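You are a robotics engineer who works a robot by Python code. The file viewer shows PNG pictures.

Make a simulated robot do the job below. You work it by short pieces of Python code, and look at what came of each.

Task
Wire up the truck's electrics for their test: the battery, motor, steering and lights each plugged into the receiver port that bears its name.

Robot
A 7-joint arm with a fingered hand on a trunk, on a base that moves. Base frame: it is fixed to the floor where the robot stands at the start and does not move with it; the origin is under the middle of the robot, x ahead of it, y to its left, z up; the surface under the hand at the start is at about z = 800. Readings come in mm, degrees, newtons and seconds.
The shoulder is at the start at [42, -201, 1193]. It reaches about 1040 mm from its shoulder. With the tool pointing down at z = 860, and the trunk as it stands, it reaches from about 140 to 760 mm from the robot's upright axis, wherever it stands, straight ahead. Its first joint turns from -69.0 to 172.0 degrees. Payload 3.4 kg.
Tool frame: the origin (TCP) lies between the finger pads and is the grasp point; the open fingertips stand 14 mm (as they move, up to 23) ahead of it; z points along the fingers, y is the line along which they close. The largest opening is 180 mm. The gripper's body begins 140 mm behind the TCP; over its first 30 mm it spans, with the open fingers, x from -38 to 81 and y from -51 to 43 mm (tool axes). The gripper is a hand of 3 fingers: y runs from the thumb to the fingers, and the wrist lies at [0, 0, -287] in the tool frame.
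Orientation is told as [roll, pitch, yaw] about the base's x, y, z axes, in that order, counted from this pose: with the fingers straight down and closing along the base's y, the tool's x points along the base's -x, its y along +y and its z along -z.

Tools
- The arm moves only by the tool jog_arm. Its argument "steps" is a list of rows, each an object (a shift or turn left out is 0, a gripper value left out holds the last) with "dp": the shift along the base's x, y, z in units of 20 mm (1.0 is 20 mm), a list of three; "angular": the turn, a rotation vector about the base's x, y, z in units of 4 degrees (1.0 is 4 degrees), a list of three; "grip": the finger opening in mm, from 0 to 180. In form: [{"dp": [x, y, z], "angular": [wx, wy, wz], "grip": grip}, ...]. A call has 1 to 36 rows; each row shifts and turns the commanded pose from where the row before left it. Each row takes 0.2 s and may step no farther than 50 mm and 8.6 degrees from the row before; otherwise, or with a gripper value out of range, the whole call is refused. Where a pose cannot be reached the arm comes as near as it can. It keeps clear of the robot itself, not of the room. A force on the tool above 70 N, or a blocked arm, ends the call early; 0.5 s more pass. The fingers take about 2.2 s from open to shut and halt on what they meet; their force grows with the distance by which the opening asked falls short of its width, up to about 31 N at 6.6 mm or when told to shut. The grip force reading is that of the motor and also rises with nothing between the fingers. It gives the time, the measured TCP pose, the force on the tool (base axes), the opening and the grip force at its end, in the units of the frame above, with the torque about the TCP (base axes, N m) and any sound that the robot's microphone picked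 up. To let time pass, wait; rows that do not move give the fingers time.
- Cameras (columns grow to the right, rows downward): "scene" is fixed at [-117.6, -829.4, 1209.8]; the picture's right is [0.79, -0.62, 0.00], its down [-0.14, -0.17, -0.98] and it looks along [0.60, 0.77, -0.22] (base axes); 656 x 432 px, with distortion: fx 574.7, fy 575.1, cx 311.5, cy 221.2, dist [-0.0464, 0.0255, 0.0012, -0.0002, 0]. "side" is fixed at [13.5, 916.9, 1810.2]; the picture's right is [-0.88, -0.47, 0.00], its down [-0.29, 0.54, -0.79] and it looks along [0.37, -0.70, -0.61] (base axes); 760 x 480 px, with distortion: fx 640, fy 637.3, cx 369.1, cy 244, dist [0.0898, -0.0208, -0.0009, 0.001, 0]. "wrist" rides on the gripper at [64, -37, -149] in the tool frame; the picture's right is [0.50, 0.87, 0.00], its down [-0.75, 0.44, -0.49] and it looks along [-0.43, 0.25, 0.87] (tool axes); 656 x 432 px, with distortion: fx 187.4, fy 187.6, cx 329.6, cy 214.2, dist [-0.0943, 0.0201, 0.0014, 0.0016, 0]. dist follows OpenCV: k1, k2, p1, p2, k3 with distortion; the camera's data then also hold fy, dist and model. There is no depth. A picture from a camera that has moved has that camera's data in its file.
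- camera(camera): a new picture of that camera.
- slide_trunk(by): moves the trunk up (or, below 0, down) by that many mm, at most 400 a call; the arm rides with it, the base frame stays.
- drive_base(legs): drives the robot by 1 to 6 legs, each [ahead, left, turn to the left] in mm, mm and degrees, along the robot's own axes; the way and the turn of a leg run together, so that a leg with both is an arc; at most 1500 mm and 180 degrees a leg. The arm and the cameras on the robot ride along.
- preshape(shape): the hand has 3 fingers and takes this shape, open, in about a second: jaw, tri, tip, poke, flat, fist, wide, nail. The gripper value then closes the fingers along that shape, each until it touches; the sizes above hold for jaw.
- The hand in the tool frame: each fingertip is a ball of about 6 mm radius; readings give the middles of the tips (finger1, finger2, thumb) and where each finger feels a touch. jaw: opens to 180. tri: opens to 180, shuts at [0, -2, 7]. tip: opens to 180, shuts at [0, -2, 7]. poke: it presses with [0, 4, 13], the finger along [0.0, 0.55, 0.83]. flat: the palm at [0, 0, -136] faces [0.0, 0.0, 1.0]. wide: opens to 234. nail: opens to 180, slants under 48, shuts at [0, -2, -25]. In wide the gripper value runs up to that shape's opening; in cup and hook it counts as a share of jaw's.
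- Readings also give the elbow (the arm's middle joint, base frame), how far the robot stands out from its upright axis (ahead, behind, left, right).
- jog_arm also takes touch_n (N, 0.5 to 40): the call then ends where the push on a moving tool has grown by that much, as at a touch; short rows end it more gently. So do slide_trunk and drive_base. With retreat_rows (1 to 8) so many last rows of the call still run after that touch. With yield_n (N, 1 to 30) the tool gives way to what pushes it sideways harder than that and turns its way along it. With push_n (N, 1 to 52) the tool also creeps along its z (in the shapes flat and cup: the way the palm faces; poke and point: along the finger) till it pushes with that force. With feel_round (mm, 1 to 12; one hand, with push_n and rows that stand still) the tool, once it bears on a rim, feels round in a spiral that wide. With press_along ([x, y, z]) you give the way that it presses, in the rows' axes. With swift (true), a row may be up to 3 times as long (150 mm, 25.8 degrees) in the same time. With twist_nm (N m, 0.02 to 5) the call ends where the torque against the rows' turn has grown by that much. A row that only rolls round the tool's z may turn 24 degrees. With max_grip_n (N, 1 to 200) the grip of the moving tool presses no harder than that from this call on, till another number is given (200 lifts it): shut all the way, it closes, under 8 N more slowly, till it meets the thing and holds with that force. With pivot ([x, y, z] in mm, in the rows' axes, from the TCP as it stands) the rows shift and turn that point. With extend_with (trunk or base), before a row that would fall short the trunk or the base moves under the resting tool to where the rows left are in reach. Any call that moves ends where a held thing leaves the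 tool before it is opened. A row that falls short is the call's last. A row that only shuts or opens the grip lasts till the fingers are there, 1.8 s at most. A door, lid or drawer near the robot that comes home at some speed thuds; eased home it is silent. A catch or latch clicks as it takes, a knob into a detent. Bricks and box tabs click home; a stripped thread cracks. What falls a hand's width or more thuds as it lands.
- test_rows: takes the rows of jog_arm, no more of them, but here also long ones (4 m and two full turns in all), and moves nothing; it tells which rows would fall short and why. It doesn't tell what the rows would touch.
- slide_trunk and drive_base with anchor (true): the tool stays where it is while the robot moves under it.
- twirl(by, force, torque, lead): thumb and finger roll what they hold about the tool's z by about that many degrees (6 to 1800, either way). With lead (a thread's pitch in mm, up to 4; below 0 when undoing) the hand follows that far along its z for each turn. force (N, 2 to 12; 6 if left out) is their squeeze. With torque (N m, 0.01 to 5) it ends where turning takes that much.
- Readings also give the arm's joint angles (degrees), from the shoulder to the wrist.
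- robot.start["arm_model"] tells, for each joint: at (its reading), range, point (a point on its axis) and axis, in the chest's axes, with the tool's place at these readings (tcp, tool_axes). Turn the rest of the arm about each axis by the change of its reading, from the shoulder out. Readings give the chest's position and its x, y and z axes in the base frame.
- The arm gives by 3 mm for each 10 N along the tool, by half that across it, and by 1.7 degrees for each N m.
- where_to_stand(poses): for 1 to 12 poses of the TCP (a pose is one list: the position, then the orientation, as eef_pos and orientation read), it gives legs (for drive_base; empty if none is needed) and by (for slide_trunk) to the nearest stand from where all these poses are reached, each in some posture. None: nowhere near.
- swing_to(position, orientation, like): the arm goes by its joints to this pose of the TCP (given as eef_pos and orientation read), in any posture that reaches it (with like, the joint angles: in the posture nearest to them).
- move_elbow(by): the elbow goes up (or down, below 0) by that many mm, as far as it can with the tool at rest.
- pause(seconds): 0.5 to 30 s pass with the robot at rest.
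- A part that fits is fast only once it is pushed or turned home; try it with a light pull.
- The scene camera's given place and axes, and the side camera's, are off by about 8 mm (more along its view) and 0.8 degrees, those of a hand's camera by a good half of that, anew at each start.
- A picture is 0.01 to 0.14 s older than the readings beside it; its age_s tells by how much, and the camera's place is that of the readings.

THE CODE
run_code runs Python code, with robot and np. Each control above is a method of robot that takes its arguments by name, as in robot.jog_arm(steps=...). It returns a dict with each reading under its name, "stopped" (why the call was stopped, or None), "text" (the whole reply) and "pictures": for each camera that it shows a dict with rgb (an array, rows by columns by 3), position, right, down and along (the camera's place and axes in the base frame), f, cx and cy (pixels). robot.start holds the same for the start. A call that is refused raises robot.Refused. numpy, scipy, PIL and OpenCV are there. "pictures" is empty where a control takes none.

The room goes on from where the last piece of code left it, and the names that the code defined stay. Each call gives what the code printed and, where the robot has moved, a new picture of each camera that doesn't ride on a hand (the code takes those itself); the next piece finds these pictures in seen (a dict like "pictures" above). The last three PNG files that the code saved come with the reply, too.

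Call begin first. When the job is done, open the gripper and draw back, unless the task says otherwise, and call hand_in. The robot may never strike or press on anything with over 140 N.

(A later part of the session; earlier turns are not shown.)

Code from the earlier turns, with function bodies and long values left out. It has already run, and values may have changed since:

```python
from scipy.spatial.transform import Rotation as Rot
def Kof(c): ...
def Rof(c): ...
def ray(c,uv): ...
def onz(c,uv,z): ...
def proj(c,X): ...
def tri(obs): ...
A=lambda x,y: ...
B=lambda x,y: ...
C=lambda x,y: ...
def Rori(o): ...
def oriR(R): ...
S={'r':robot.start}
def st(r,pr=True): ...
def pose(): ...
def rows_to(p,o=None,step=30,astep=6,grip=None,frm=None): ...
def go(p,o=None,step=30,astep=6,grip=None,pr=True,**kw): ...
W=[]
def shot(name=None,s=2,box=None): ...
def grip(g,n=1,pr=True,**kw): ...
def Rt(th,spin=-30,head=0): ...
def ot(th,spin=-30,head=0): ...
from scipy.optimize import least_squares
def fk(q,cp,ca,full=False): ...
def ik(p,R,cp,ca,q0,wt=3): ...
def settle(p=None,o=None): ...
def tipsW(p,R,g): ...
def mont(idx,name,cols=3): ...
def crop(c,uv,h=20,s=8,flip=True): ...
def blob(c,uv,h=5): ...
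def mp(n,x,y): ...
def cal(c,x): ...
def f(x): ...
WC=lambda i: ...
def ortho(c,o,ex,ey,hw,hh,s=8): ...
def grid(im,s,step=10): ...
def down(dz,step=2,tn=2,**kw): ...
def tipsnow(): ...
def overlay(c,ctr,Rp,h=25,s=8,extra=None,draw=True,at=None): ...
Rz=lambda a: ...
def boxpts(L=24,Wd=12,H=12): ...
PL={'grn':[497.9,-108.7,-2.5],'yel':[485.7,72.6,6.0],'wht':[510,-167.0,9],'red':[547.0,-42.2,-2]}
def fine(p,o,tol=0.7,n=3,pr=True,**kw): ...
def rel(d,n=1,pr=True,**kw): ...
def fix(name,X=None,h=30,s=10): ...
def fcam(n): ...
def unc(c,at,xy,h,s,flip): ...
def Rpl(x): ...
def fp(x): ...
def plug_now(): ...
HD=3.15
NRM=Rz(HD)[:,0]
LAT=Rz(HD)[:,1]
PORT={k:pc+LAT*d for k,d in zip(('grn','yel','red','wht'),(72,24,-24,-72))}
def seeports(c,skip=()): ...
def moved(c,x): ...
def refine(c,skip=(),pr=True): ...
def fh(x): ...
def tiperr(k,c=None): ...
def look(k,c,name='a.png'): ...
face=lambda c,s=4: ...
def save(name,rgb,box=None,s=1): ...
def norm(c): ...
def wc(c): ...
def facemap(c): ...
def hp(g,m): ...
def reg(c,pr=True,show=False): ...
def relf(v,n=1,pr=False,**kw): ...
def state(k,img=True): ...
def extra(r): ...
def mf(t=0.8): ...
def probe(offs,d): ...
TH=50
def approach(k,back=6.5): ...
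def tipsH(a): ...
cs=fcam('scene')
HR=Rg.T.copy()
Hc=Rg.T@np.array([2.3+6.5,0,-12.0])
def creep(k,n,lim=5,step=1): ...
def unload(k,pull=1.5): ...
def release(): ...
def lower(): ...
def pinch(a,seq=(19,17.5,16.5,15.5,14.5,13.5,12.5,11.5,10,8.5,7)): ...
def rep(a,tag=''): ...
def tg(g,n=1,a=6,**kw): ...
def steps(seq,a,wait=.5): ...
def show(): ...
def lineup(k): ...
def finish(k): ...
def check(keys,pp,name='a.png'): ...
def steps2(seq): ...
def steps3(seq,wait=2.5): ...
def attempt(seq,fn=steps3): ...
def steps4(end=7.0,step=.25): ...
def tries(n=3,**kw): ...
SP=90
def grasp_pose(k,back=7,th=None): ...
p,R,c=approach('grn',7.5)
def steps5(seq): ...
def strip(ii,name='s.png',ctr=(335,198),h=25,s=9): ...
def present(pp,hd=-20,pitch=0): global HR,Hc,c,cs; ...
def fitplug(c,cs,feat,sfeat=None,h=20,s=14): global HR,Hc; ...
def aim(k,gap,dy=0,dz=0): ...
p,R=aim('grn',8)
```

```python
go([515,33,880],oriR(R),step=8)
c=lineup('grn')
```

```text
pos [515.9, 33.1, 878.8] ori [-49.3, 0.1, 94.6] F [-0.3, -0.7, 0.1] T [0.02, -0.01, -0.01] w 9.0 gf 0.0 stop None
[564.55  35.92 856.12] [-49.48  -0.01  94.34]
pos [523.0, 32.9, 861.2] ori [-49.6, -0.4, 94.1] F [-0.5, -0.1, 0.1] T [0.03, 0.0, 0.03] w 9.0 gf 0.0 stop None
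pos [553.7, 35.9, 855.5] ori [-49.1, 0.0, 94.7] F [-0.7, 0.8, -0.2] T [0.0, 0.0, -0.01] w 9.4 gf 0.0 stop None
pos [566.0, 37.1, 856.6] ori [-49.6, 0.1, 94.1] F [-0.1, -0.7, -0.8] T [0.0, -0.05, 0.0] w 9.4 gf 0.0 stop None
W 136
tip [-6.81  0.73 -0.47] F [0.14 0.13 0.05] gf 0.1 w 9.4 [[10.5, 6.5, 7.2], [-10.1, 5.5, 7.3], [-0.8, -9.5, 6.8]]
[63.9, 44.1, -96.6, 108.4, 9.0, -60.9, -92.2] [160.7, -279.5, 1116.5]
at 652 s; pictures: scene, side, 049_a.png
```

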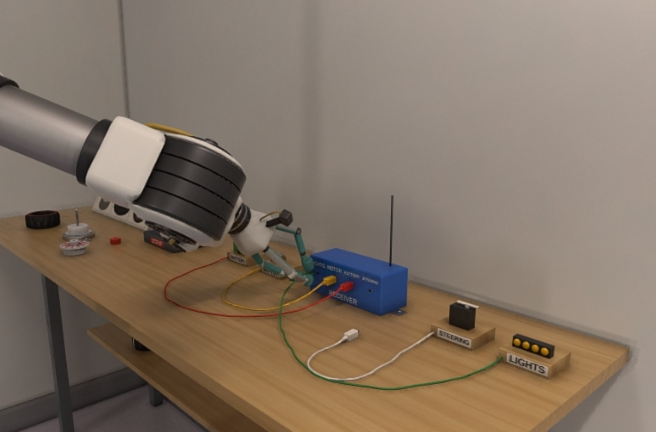

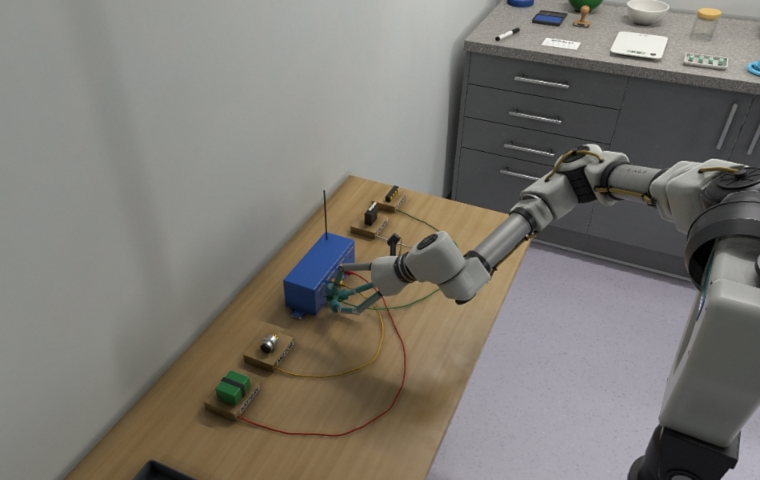

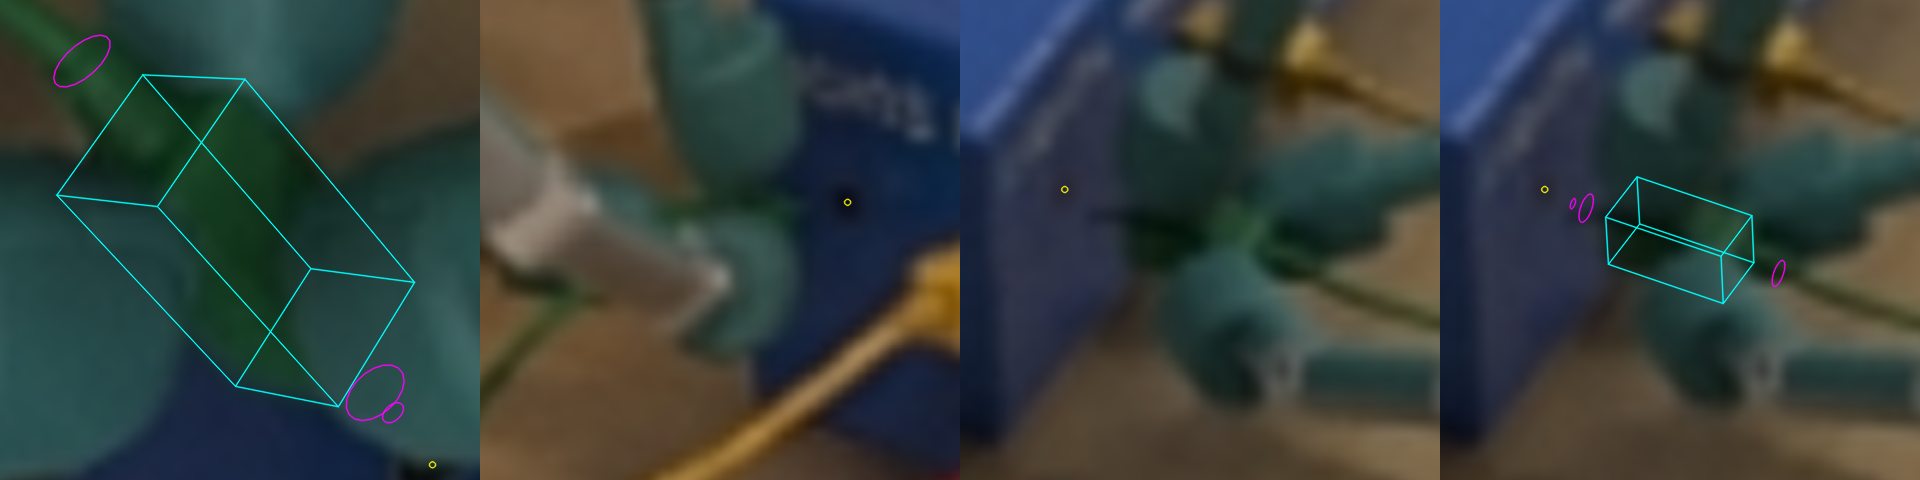

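```python
def creep(k,n,lim=5,step=1):
    ii=[]
    for j in range(n):
        r=relf([step,0,0],2); ex=extra(r); F=mf(.6); c=reg(wc(shot()),pr=False); ii.append(len(W)-1)
        print('tip',tiperr(k,c),'F',F,'gf',S['r']['grasp_force'],[x is not None for x in S['r'].get('touch',[])],ex,extra(S['r']))
        if np.linalg.norm(F)>lim or r['stopped'] or not S['r'].get('touch'): break
    strip([ii[0]]+ii[-3:]); return c
relf([0,-.9,.5]); relf([4,0,0],4)
c=creep('grn',9,lim=4)
```

```text
W 137
tip [-1.49 -0.11  0.52] F [ 0.16 -0.08 -0.14] gf 0.0 [True, True, False] [] []
W 138
tip [-1.47 -0.05  0.38] F [-0.05  0.31 -0.11] gf 0.2 [True, True, False] [] []
W 139
tip [-0.56  0.4  -0.14] F [-0.18  0.13 -0.36] gf 0.0 [True, True, False] [] []
W 140
tip [0.9  0.02 0.23] F [-1.38 -0.97  0.01] gf 0.1 [True, True, False] [] []
W 141
tip [1.3  0.41 0.74] F [-2.2  -0.98  0.11] gf 0.1 [True, True, False] [] []
W 142
tip [1.94 0.15 0.32] F [-3.12 -0.73  0.22] gf 0.0 [True, True, False] [] []
W 143
tip [2.76 0.06 0.5 ] F [-3.95 -1.01  0.4 ] gf 0.1 [True, True, False] [] []
at 662 s; pictures: scene, side, 050_s.png
```

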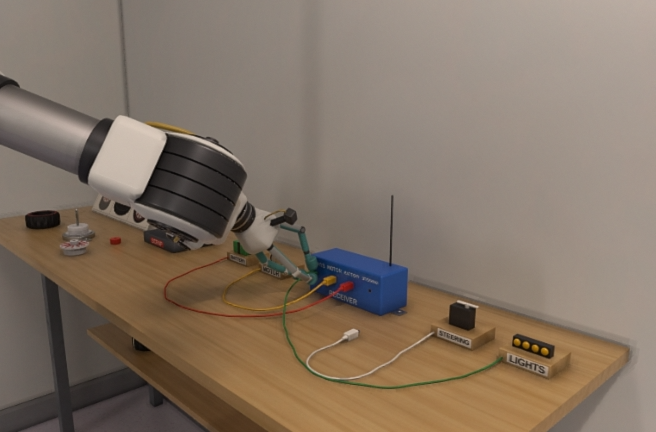

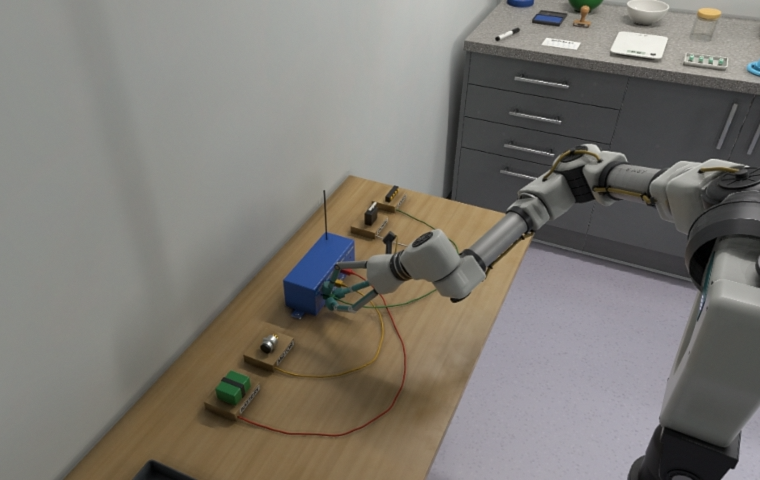

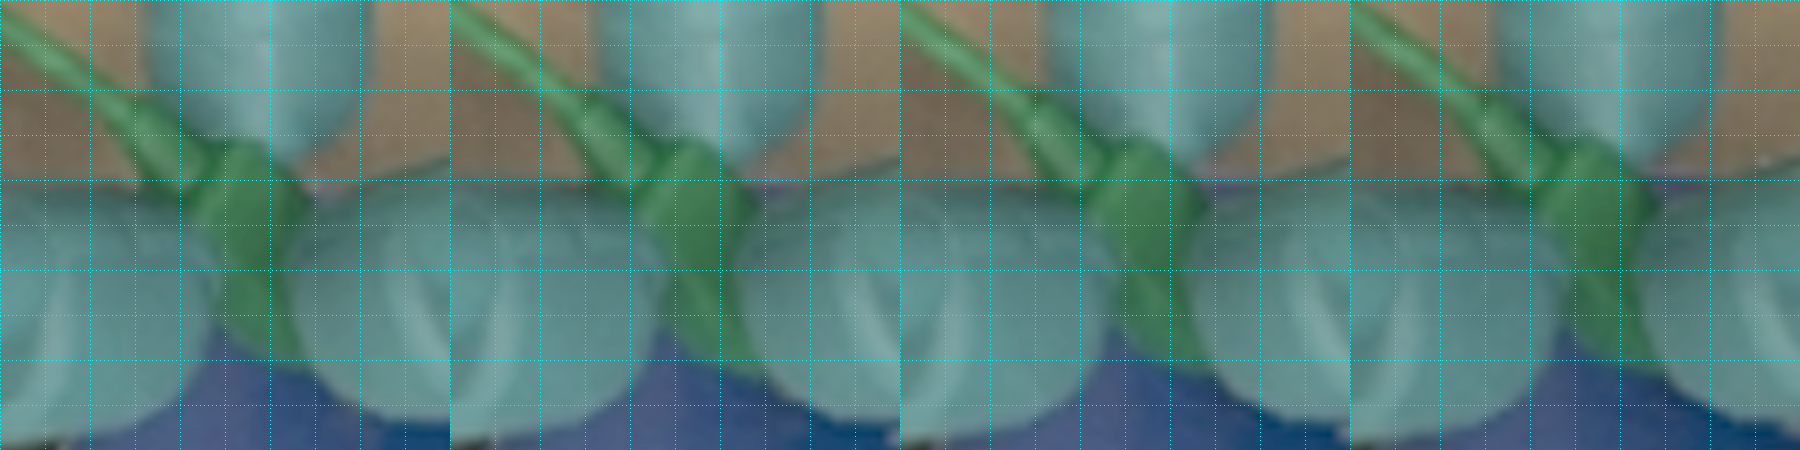

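```python
relf([0,-.6,0])
c=creep('grn',16,lim=15)
```

```text
W 144
tip [ 3.91 -0.13  1.2 ] F [-4.89 -0.83  0.03] gf 0.0 [True, True, False] [] []
W 145
tip [ 3.89 -0.15  1.22] F [-5.47 -0.38  0.02] gf 0.1 [True, True, False] [] []
W 146
tip [ 3.9  -0.37  1.36] F [-6.85 -0.52  0.88] gf 0.1 [True, True, False] [] []
W 147
tip [ 4.05 -0.35  1.16] F [-7.34 -0.14  0.79] gf 0.0 [True, True, False] [] []
W 148
tip [ 5.68 -0.14  1.23] F [-8.86 -0.4   0.79] gf 0.0 [True, True, False] [] []
W 149
tip [ 5.96 -0.07  1.18] F [-10.    -0.75   0.53] gf 0.0 [True, True, False] [] []
W 150
tip [ 8.21 -0.12  0.98] F [-7.81 -0.73  0.28] gf 0.0 [True, True, False] [] []
W 151
tip [9.66 0.14 0.7 ] F [-7.86 -0.5   0.21] gf 0.0 [True, True, False] ['heard: snap'] []
W 152
tip [9.92 0.1  0.48] F [-8.94 -0.73  0.15] gf 0.0 [True, True, False] [] []
W 153
tip [10.37  0.15 -0.22] F [-11.46  -0.68   0.47] gf 0.1 [True, True, False] [] []
W 154
tip [10.36  0.1  -0.36] F [-11.37  -0.49  -0.08] gf 0.0 [True, True, False] [] []
W 155
tip [10.09 -0.    0.29] F [-13.47  -0.23  -0.3 ] gf 0.0 [True, True, False] [] []
W 156
tip [10.22  0.11  0.2 ] F [-15.28  -0.68   0.26] gf 0.1 [True, True, False] [] []
at 679 s; pictures: scene, side, 051_s.png
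```

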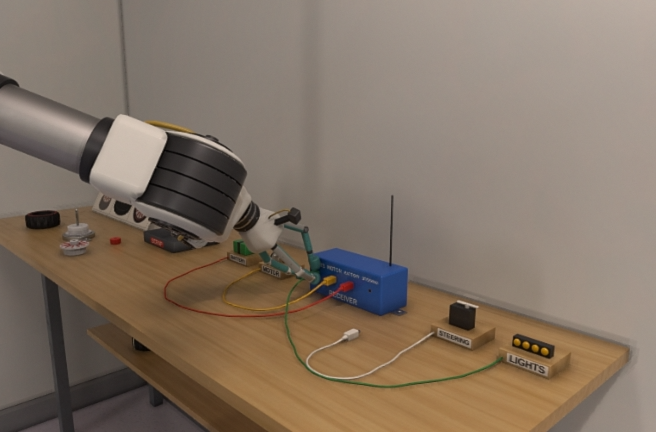

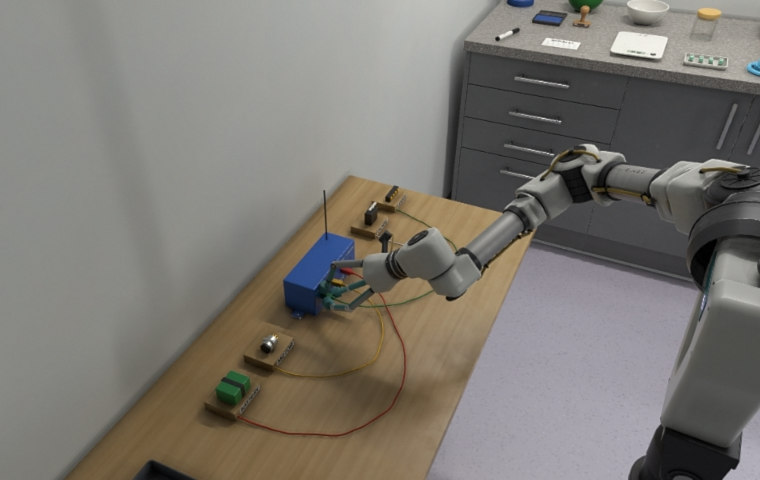

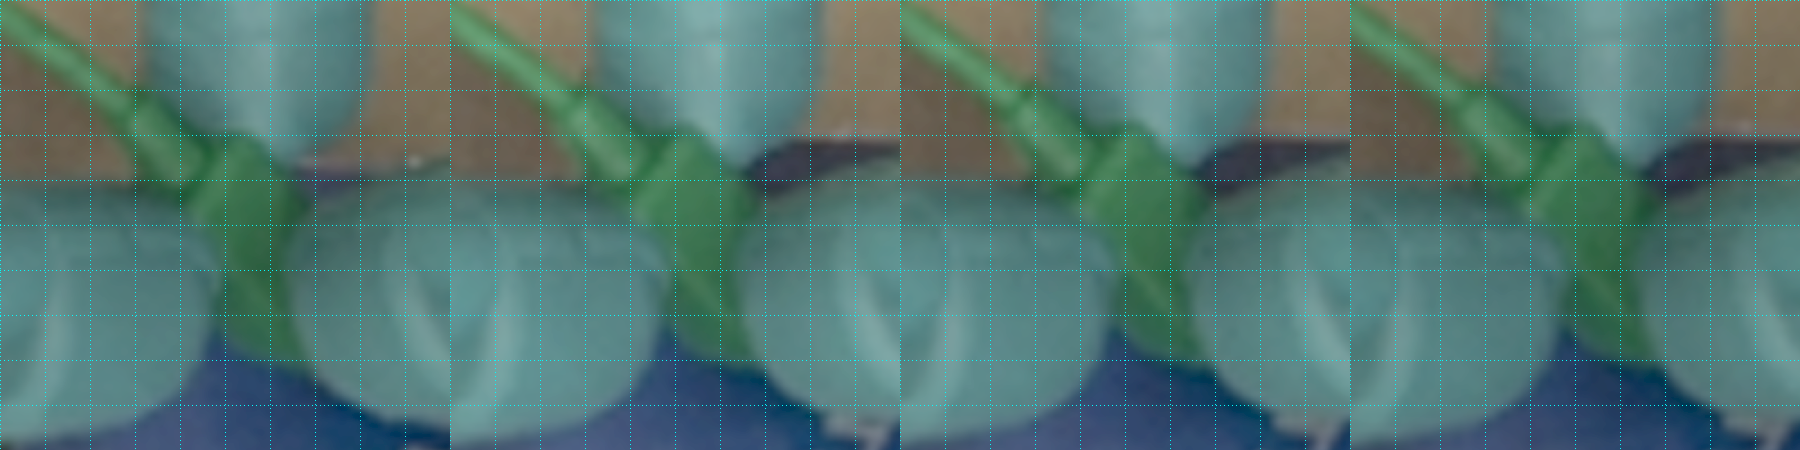

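```python
finish('grn')
go([520,10,900],ot(35,SP,3),grip=100)
go([490,-130,900],ot(25,SP,3)); go([485,-165,885],ot(20,30,5)); settle(); c1=reg(wc(shot('w.png')))
save('a.png',grid(ortho(c1,[510,-165,812],[0,-1,0],[-1,0,0],35,35,10),10))
```

```text
W 157
pull [ 1.54  1.36 -1.99] tip [ 8.2  -0.95  0.02]
rest [-0.73  1.83 -1.23]
W 158
home [-10.39   0.34  -0.41] [10.44 -0.53  0.09]
[-3.36  1.97 -2.32]
g 17 w 17.2 gf 0.1 [[10.2, 5.5, 5.7], [-9.9, 5.5, 5.8], [0.1, -15.4, 7.0]] None
[ 2.76  0.77 -1.18]
[-0.9, -0.3, -0.4] None
[0.0, 0.1, 0.5]
pos [519.4, 10.5, 900.6] ori [-35.2, 0.1, 93.3] F [-0.6, 0.6, -0.5] T [0.03, -0.03, -0.01] w 99.7 gf 0.0 stop None
pos [489.6, -130.0, 899.2] ori [-25.3, -0.2, 92.9] F [-0.6, 0.7, -0.5] T [0.01, -0.01, -0.01] w 100.2 gf 0.0 stop None
pos [485.7, -165.4, 885.4] ori [-9.8, -17.2, 36.5] F [0.0, -0.4, 0.0] T [-0.03, 0.0, 0.02] w 100.2 gf 0.1 stop None
W 159
reg [ 0.23  1.22 -0.2   0.06  0.03 -0.06] ncc 0.81 n 30556
at 713 s; pictures: scene, side, 052_w.png, 053_a.png
```

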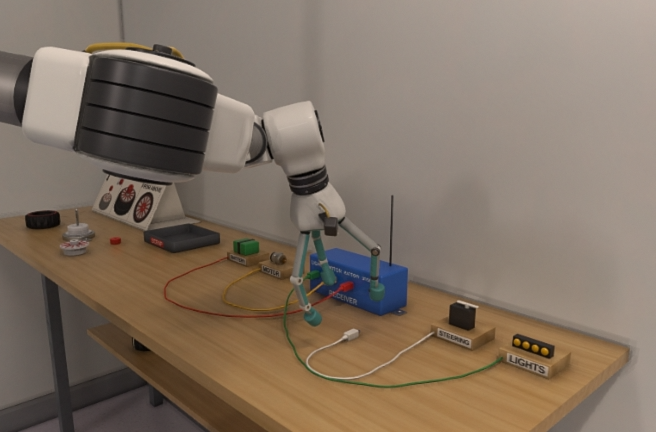

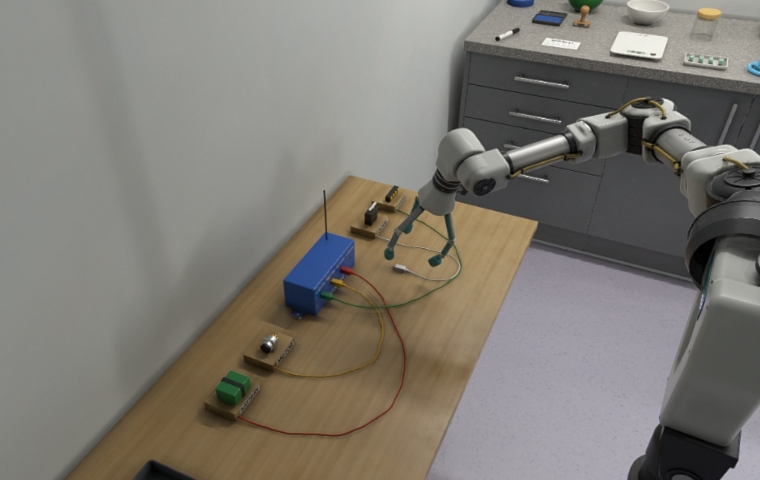

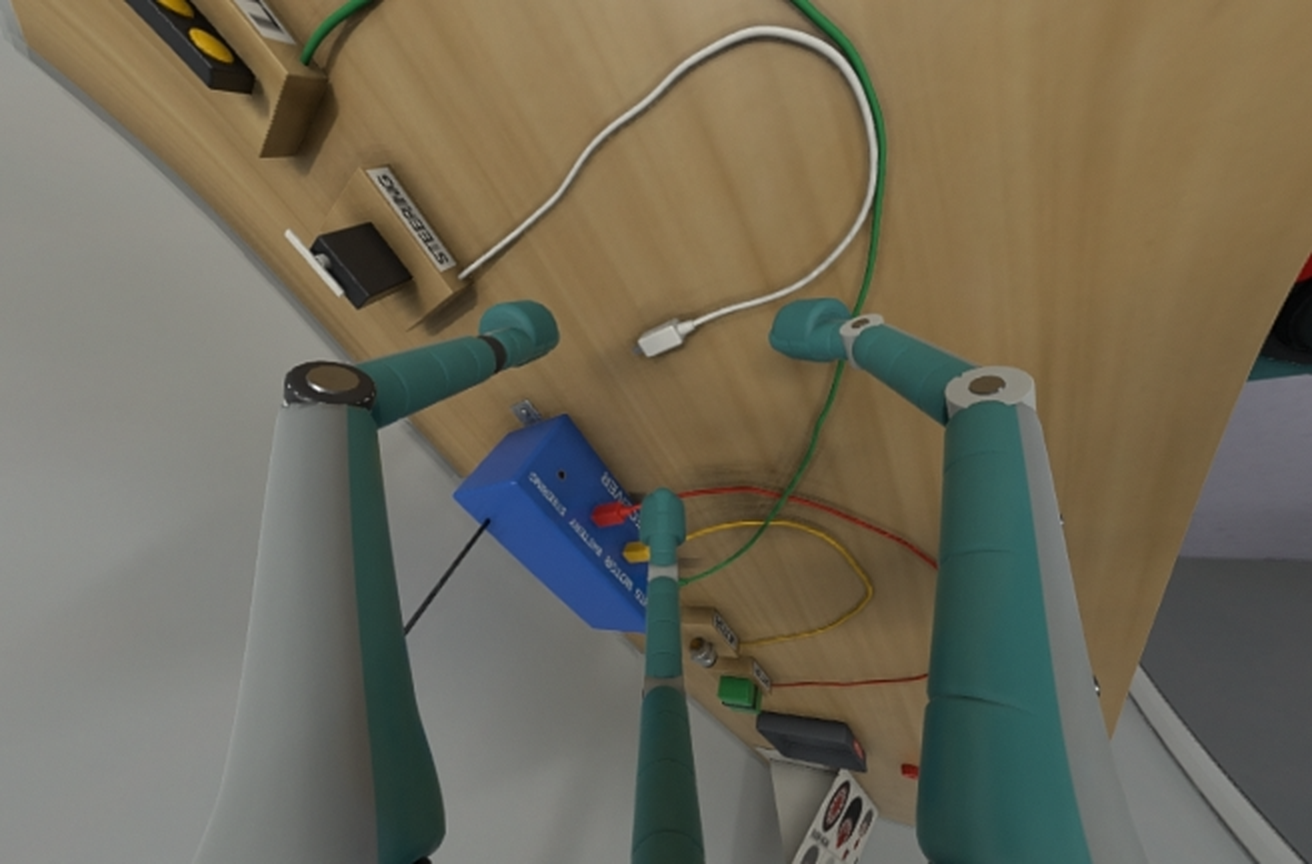

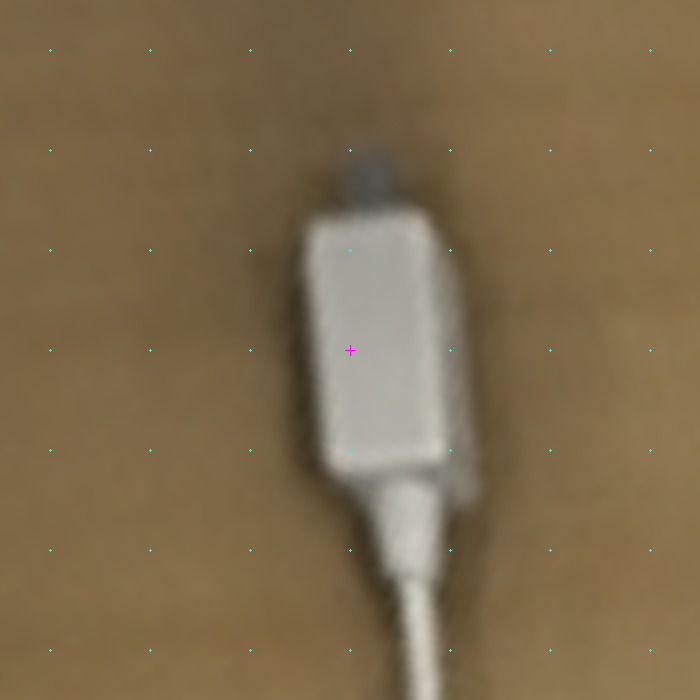

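```python
PL['wht']=[510.7,-167.7,4.5]
p,R=grasp_pose('wht',5.5)
go([495,-168,885],ot(35,SP,4.5),grip=26); go(p+[0,0,45],oriR(R))
p,R,c=approach('wht',5.5)
```

```text
pos [494.4, -166.5, 883.8] ori [-34.9, 0.2, 94.5] F [0.1, -0.1, -0.1] T [-0.01, -0.02, 0.02] w 25.8 gf 0.1 stop None
pos [505.6, -168.7, 863.7] ori [-50.0, -0.1, 94.8] F [-0.9, 1.1, -1.0] T [-0.01, 0.0, 0.0] w 25.8 gf 0.0 stop None
pos [505.5, -168.4, 839.2] ori [-50.4, 0.1, 94.1] F [-1.3, -0.3, -0.5] T [-0.01, -0.01, 0.02] w 25.8 gf 0.1 stop None
W 160
reg [ 0.71  0.7  -1.1  -0.11 -0.03 -0.18] ncc 0.83 n 14095
err [ 1.78  1.29 20.86] [52.7, 70.9, -90.7, 112.0, 0.2, -38.1, -92.9]
at 719 s; pictures: scene, side, 054_a.png
```

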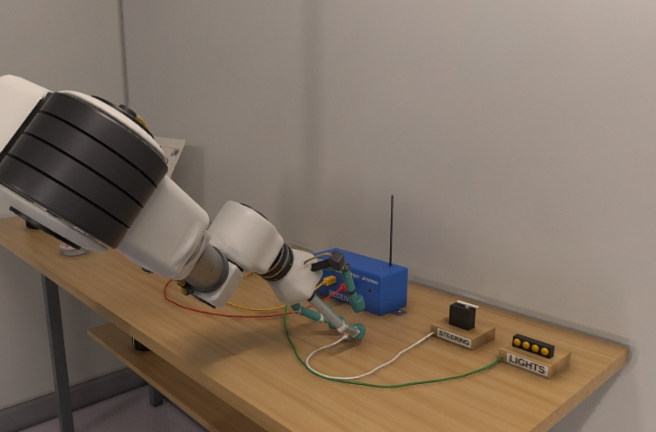

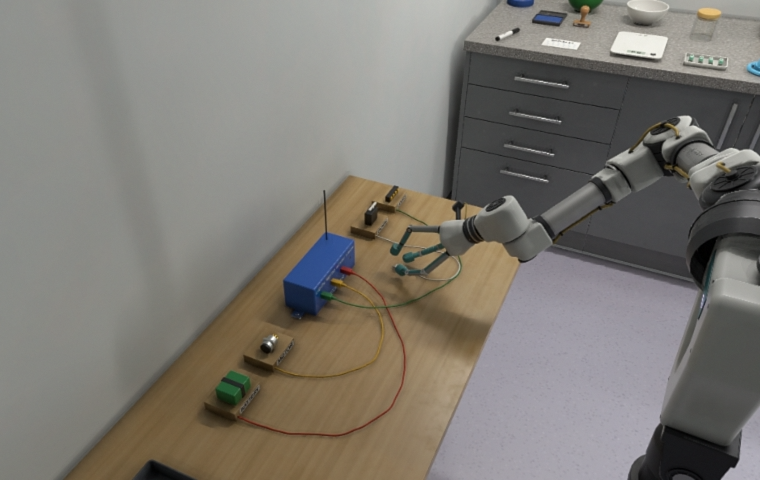

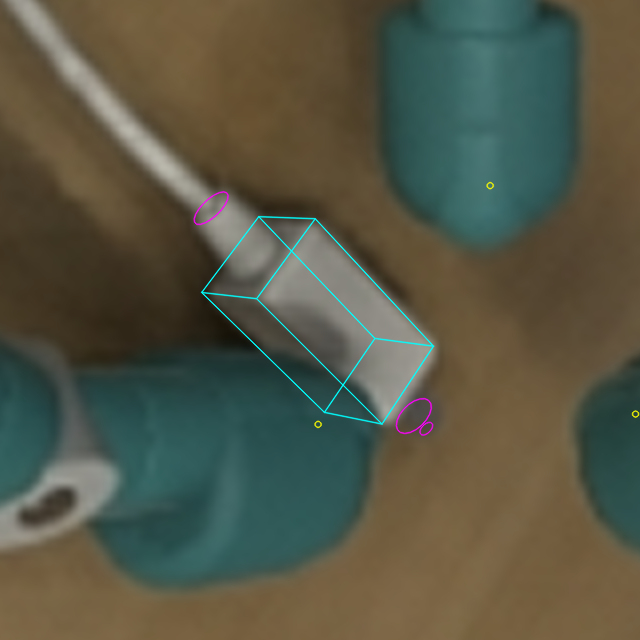

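```python
rel([-1.0,-1.1,0]); lower()
ok=attempt([19,16]+list(np.arange(15,6.9,-1)),steps5); print(ok)
```

```text
pos [504.7, -170.0, 839.9] ori [-50.4, 0.1, 94.1] F [0.2, 0.4, 0.7] T [0.02, 0.0, 0.03] w 25.8 gf 0.1 stop None
g 22 w 22.2 gf 0.0 [[14.5, 9.1, 7.5], [-13.9, 7.3, 7.4], [-0.2, -18.5, 7.3]] None
pos [504.5, -169.6, 826.2] ori [-50.4, 0.1, 94.1] F [0.5, -0.2, -0.5] T [0.01, 0.03, 0.03] w 22.6 gf 0.0 stop None
pos [505.9, -169.5, 818.5] ori [-50.3, 0.1, 94.1] F [-0.5, 0.1, 0.2] T [0.01, 0.0, 0.0] w 23.4 gf 0.1 stop stopped in row 11: the force on the tool changed by as much as was asked; the commanded pose now lies on the row's line, as far along as the tool got
[None, [-13.0, 12.3, 13.9], None] [[14.5, 9.1, 7.5], [-14.9, 9.5, 7.1], [-0.2, -18.5, 7.3]]
[ 0.11 -0.25  0.27]
W 161
19 [(19.3, 0.1), (20.1, 0.0)]  r [16.43 14.66 15.2 ] z [7.2 8.  7.6]
16 [(16.7, 0.2), (16.4, 0.0)]  r [14.07 13.58 14.2 ] z [7.3 7.3 6.8]
15.0 [(14.7, 0.0), (15.2, 0.1)] xx- r [14.22 13.58 14.4 ] z [6.7 7.3 7.3]
14.0 [(14.2, 0.0), (14.6, 0.0)] xx- r [13.37 13.7  14.4 ] z [8.1 7.6 7.3]
13.0 [(13.7, 0.1), (11.6, 0.1)] xx- r [13.46 12.53 13.4 ] z [8.7 7.7 7.4]
12.0 [(13.5, 0.1), (13.4, 0.0)] xx- r [12.4  13.21 13.4 ] z [7.2 7.9 7.4]
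11.0 [(11.0, 0.1), (10.8, 0.1)] xx- r [12.52 12.62 10.91] z [6.9 8.  6.8]
10.0 [(11.0, 0.1), (11.2, 0.1)] xx- r [12.79 12.71 10.91] z [7.5 6.7 6.8]
9.0 [(8.2, 0.0), (8.9, 0.0)] xx- r [12.53 12.13 11.1 ] z [8.2 7.7 7.7]
8.0 [(7.1, 0.1), (6.8, 0.1)] xx- r [12.32 11.96  9.8 ] z [7.9 7.4 8. ]
7.0 [(7.6, 0.0), (7.2, 0.2)] xx- r [11.14 12.08  9.8 ] z [7.8 7.7 8. ]
W 162
True
at 744 s; pictures: scene, side, 055_s.png
```

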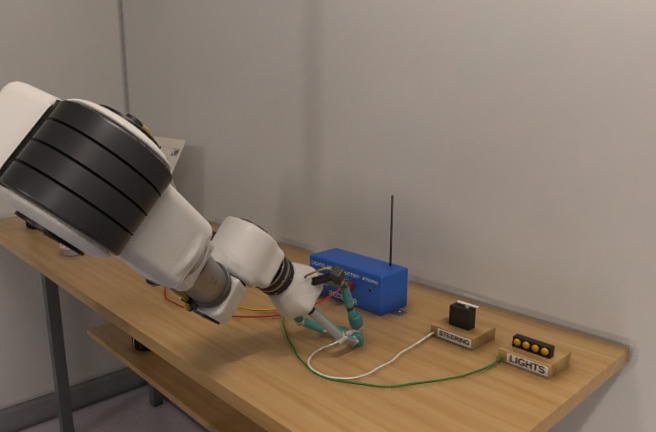

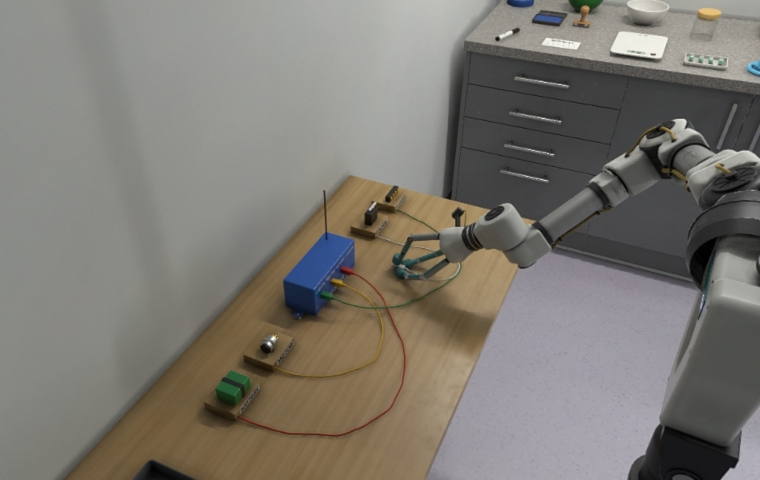

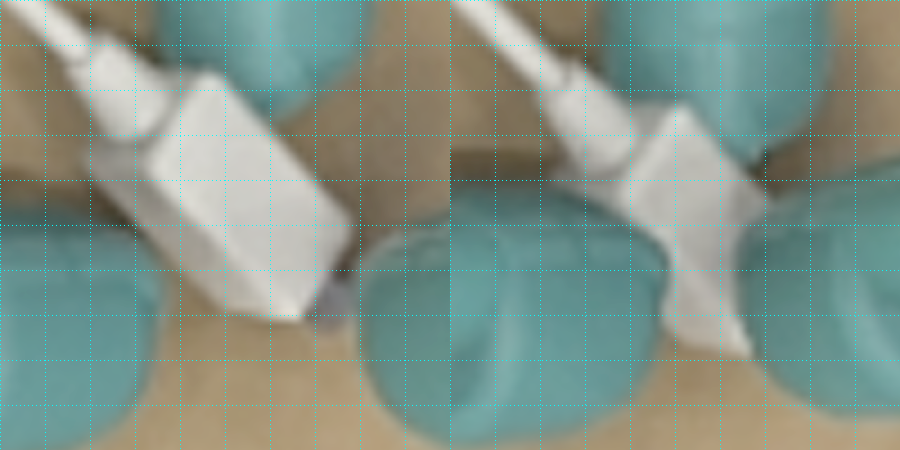

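```python
present([510,-135,865],-25,0)
```

```text
pos [504.4, -169.8, 841.7] ori [-50.3, 0.1, 94.2] F [1.0, 0.2, 0.5] T [0.01, 0.0, 0.0] w 7.2 gf 0.0 stop None
pos [511.5, -135.7, 864.9] ori [-49.7, -0.1, 65.6] F [-0.5, -0.4, -0.2] T [0.0, -0.01, 0.01] w 7.2 gf 0.2 stop None
W 163
W 164
[[5.9, 4.1, 7.3], [-6.8, 4.3, 7.3], None] 0.0 [[10.5, 4.9, 8.6], [-9.9, 4.9, 6.9], [-0.3, -9.8, 8.0]]
reg [ 0.08  0.51 -0.93  0.06  0.01 -0.23] ncc 0.88 n 28753
at 750 s; pictures: scene, side, 056_b.png
```

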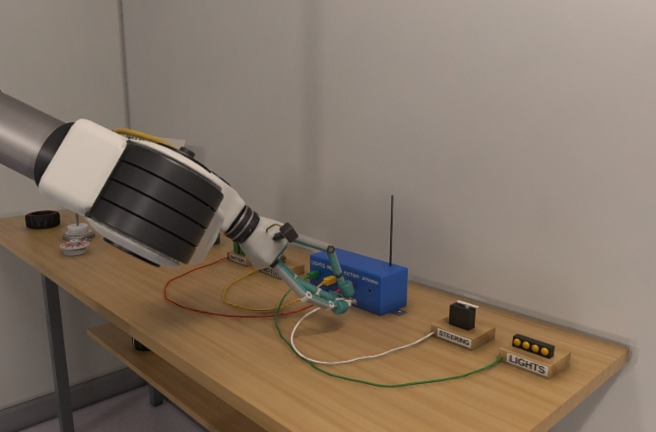

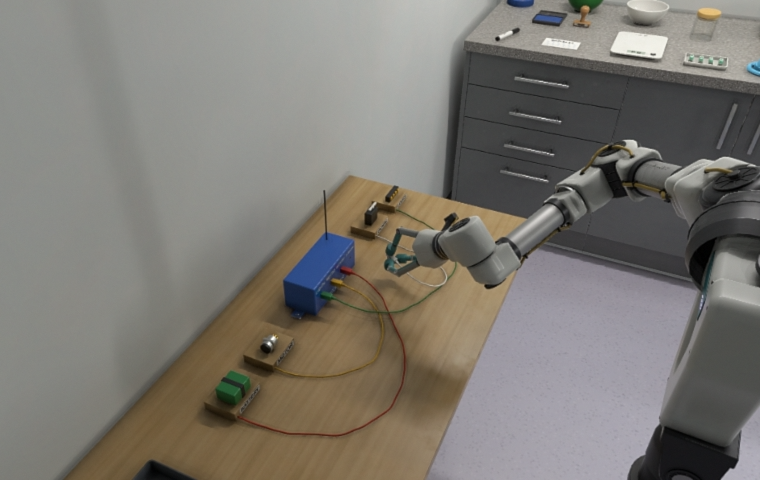

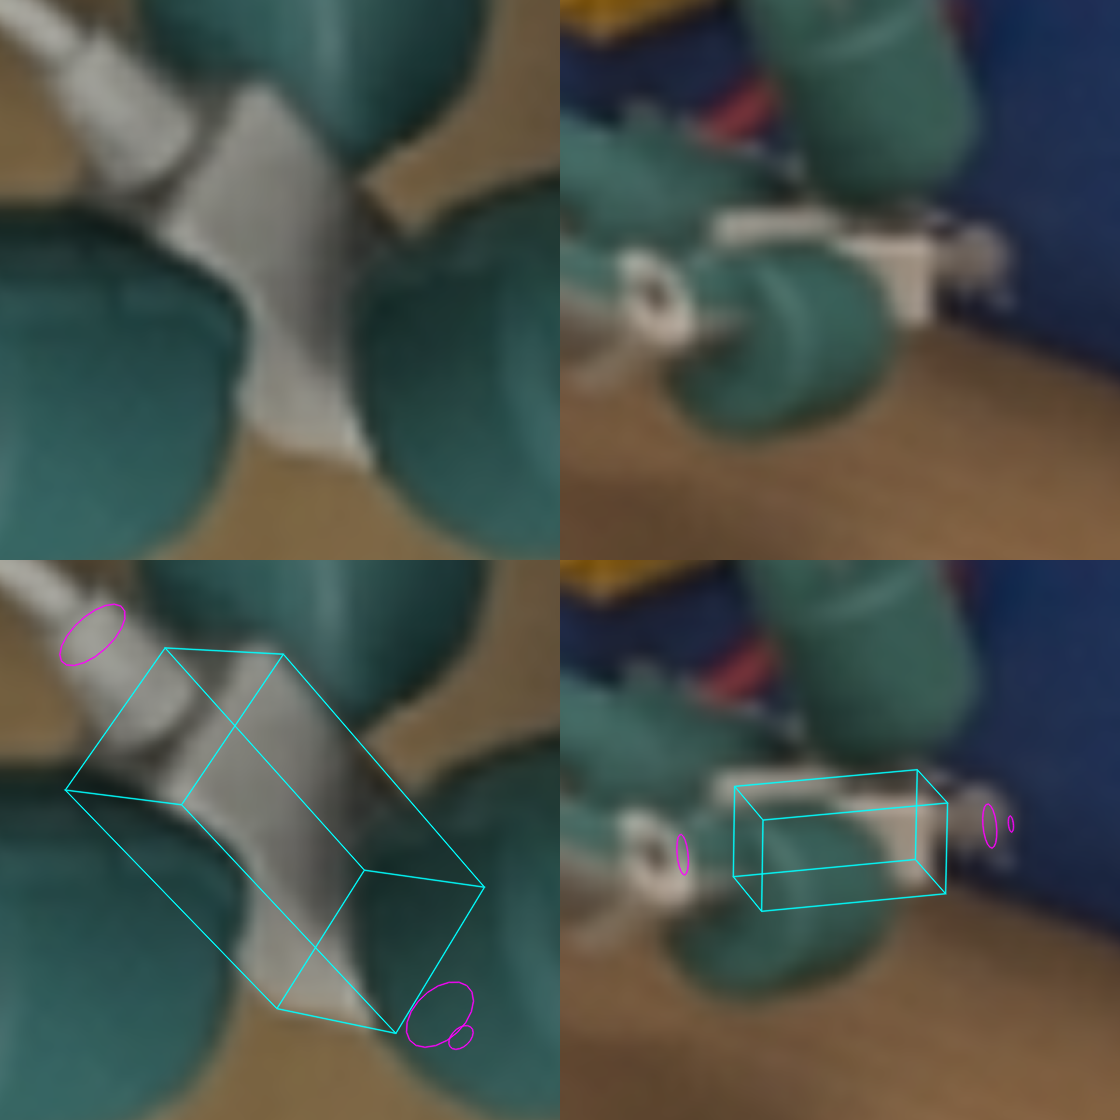

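```python
fitplug(c,cs,[([-11.6,5.6,5.6],(258,87),(.8,.8)),([-11.6,-5.6,5.6],(164,232),(.8,.8)),([11.6,-5.6,-5.6],(268,445),(.6,.8)),([11.6,-5.6,5.6],(377,466),(.6,1)),([-20,0,0],(80,62),(.8,.8))],
 [([-11.6,5.6,5.6],(159,217),(.6,.8)),([11.7,-5.7,5.7],(373,240),(.8,.8)),([11.7,-5.7,-5.7],(372,323),(.8,.8)),([22,0,0],(440,262),(.3,.5))])
show()
c=lineup('wht')
```

```text
d [ 1.26  0.31 -2.64  0.12 -1.39 -1.75] res [-0.35 -0.26  0.01  0.13  0.11  0.06  0.07  0.07  0.07 -0.13  0.2   0.45 -0.23 -0.15 -0.16  0.03 -0.11 -0.22]
in hand [  9.18  -1.26 -11.54] [-1.75 -1.39  0.14]
[ 576.58 -107.03  855.64] [-48.61  -0.02  94.9 ]
pos [537.2, -107.5, 859.7] ori [-48.8, 0.3, 94.6] F [-1.0, -0.5, -0.2] T [0.0, 0.03, 0.02] w 7.4 gf 0.0 stop None
pos [564.9, -107.4, 856.4] ori [-48.4, -0.2, 94.7] F [-0.1, -0.4, 0.3] T [-0.01, 0.0, -0.04] w 7.3 gf 0.1 stop None
pos [575.6, -107.0, 854.5] ori [-48.8, 0.1, 95.3] F [-0.4, -0.6, 0.0] T [0.01, 0.0, -0.04] w 6.9 gf 0.1 stop None
W 165
tip [-8.71  0.56 -1.59] F [ 0.09  0.35 -0.19] gf 0.1 w 7.0 [[9.9, 4.9, 7.5], [-9.9, 4.9, 6.9], [-0.3, -9.8, 8.0]]
[61.8, 59.2, -92.8, 105.9, 13.0, -43.5, -101.2] [92.7, -348.8, 1144.2]
at 757 s; pictures: scene, side, 057_b.png, 058_a.png
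```

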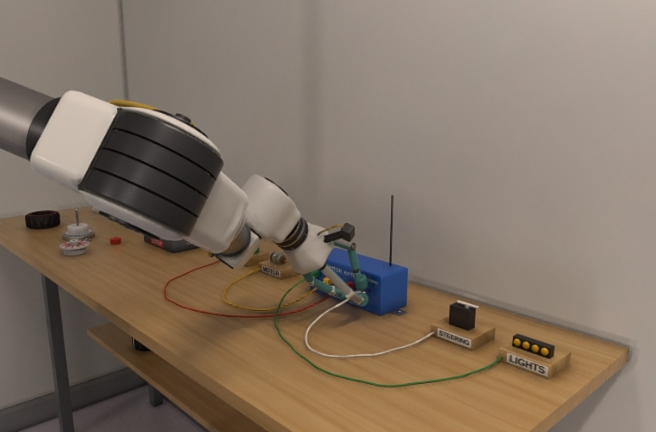

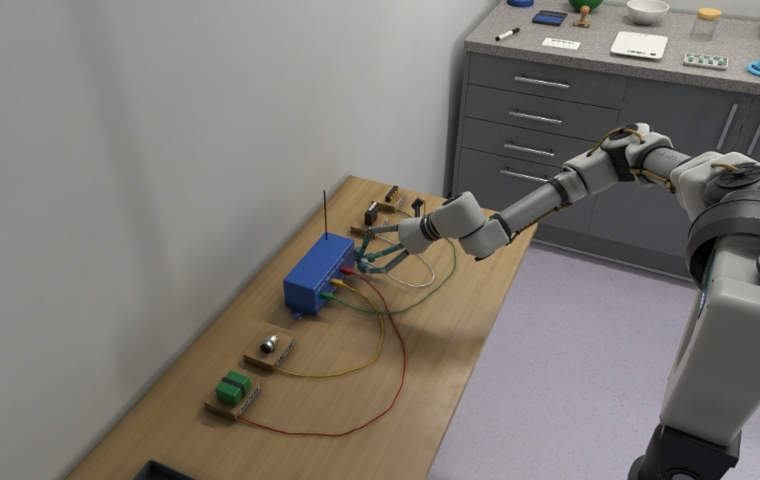

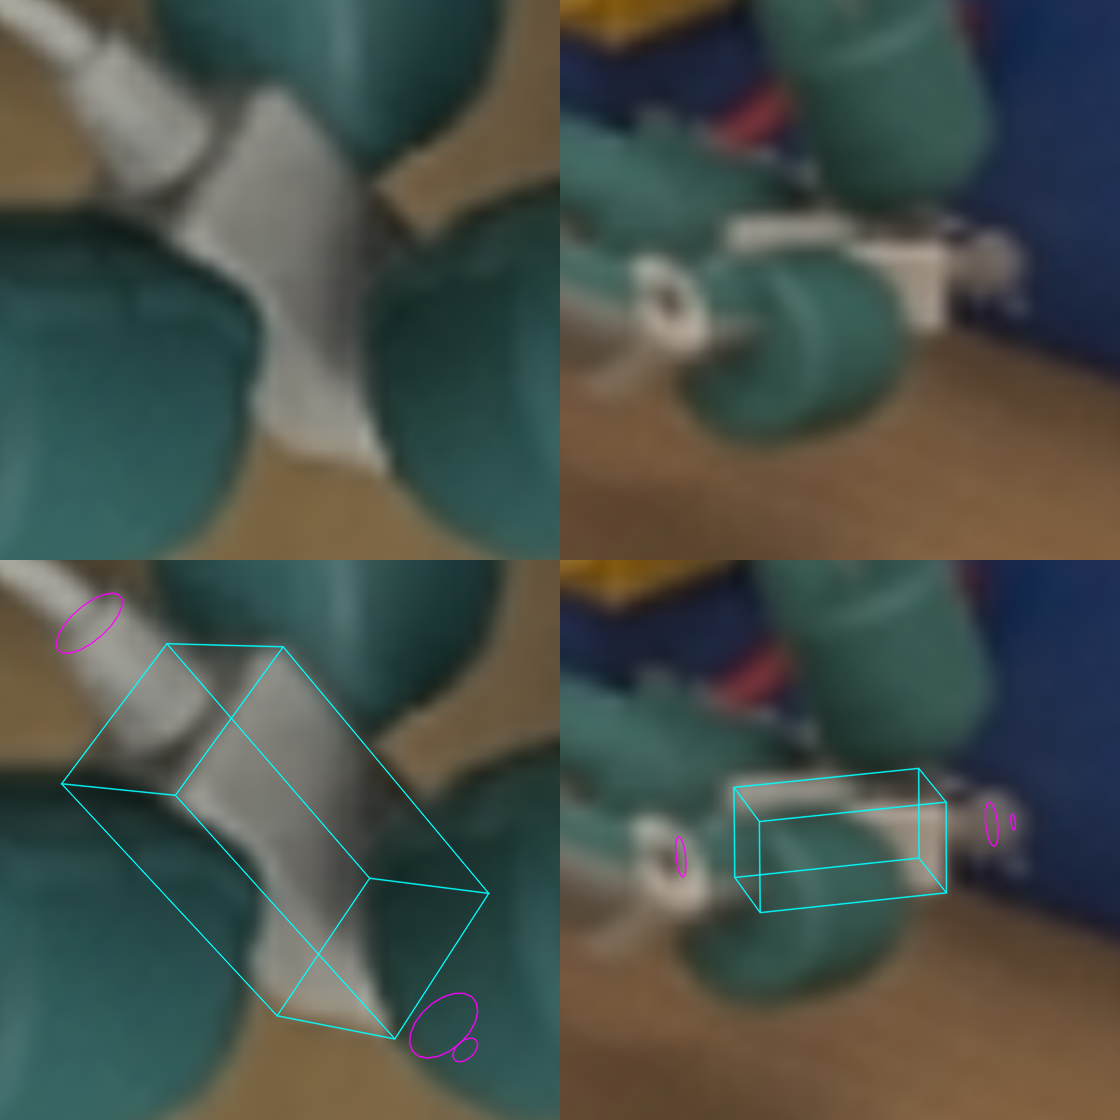

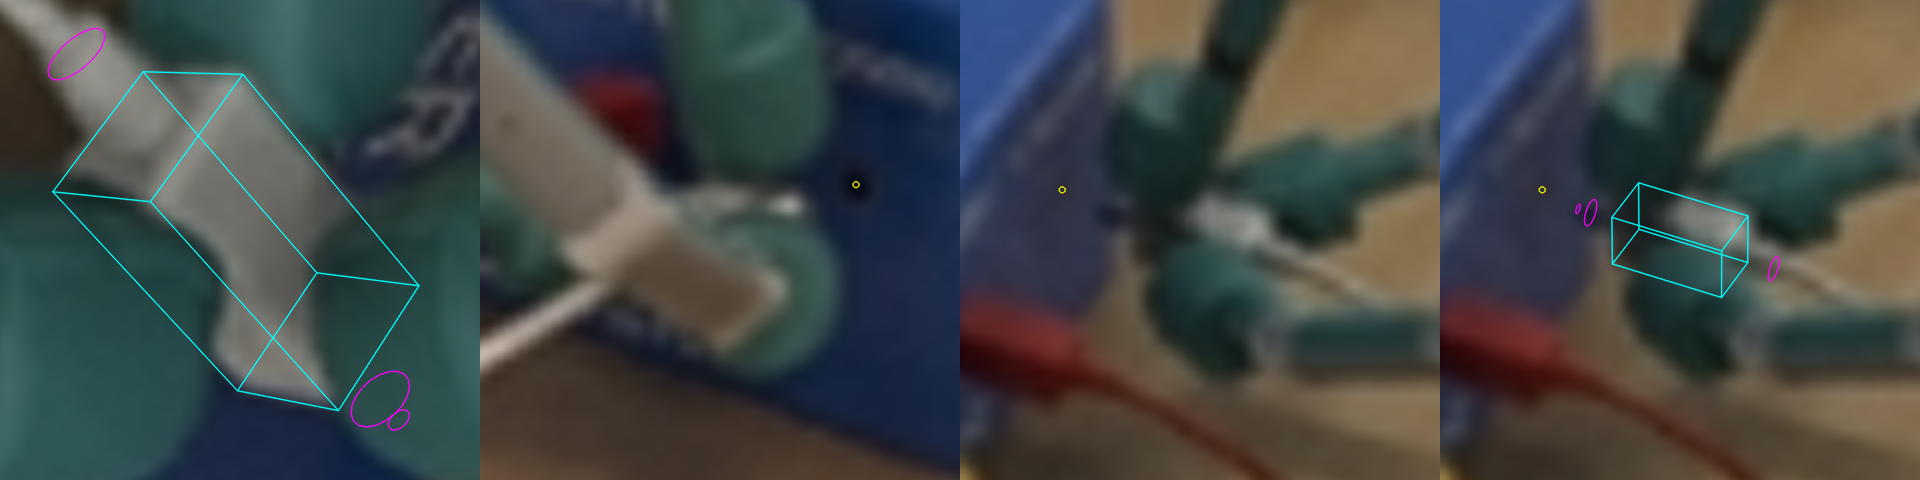

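```python
relf([0,-.6,1.8],2); relf([5,0,0],4); c=state('wht')
e=tiperr('wht',c); relf([0,-e[1]*.7,(.3-e[2])*.7])
c=creep('wht',10,lim=4)
```

```text
W 166
tip [-3.79 -0.17  0.7 ] F [-0.18  0.17 -0.09] gf 0.1 w 7.0 [[9.9, 4.9, 7.5], [-9.9, 4.9, 6.9], [-0.3, -9.8, 8.0]]
W 167
tip [-2.62 -0.11  0.33] F [-0.1   0.22  0.08] gf 0.0 [True, True, False] [] []
W 168
tip [-1.72  0.29 -0.28] F [ 0.01  0.07 -0.04] gf 0.1 [True, True, False] [] []
W 169
tip [-0.8   0.31  0.56] F [ 0.2   0.14 -0.33] gf 0.1 [True, True, False] [] []
W 170
tip [ 0.    0.16 -0.02] F [-0.21 -1.31  0.24] gf 0.1 [True, True, False] [] []
W 171
tip [ 0.61  0.2  -0.03] F [-1.25 -1.1   0.38] gf 0.0 [True, True, False] [] []
W 172
tip [ 1.99  0.43 -0.44] F [-2.35 -1.42  0.22] gf 0.2 [True, True, False] [] []
W 173
tip [ 2.    0.43 -0.43] F [-2.66 -1.61  0.41] gf 0.0 [True, True, False] [] []
W 174
tip [2.71 0.31 0.18] F [-3.28 -1.2   0.54] gf 0.1 [True, True, False] [] []
W 175
tip [ 3.03  0.25 -0.22] F [-4.5  -1.35  0.4 ] gf 0.1 [True, True, False] [] []
at 772 s; pictures: scene, side, 059_a.png, 060_s.png
```

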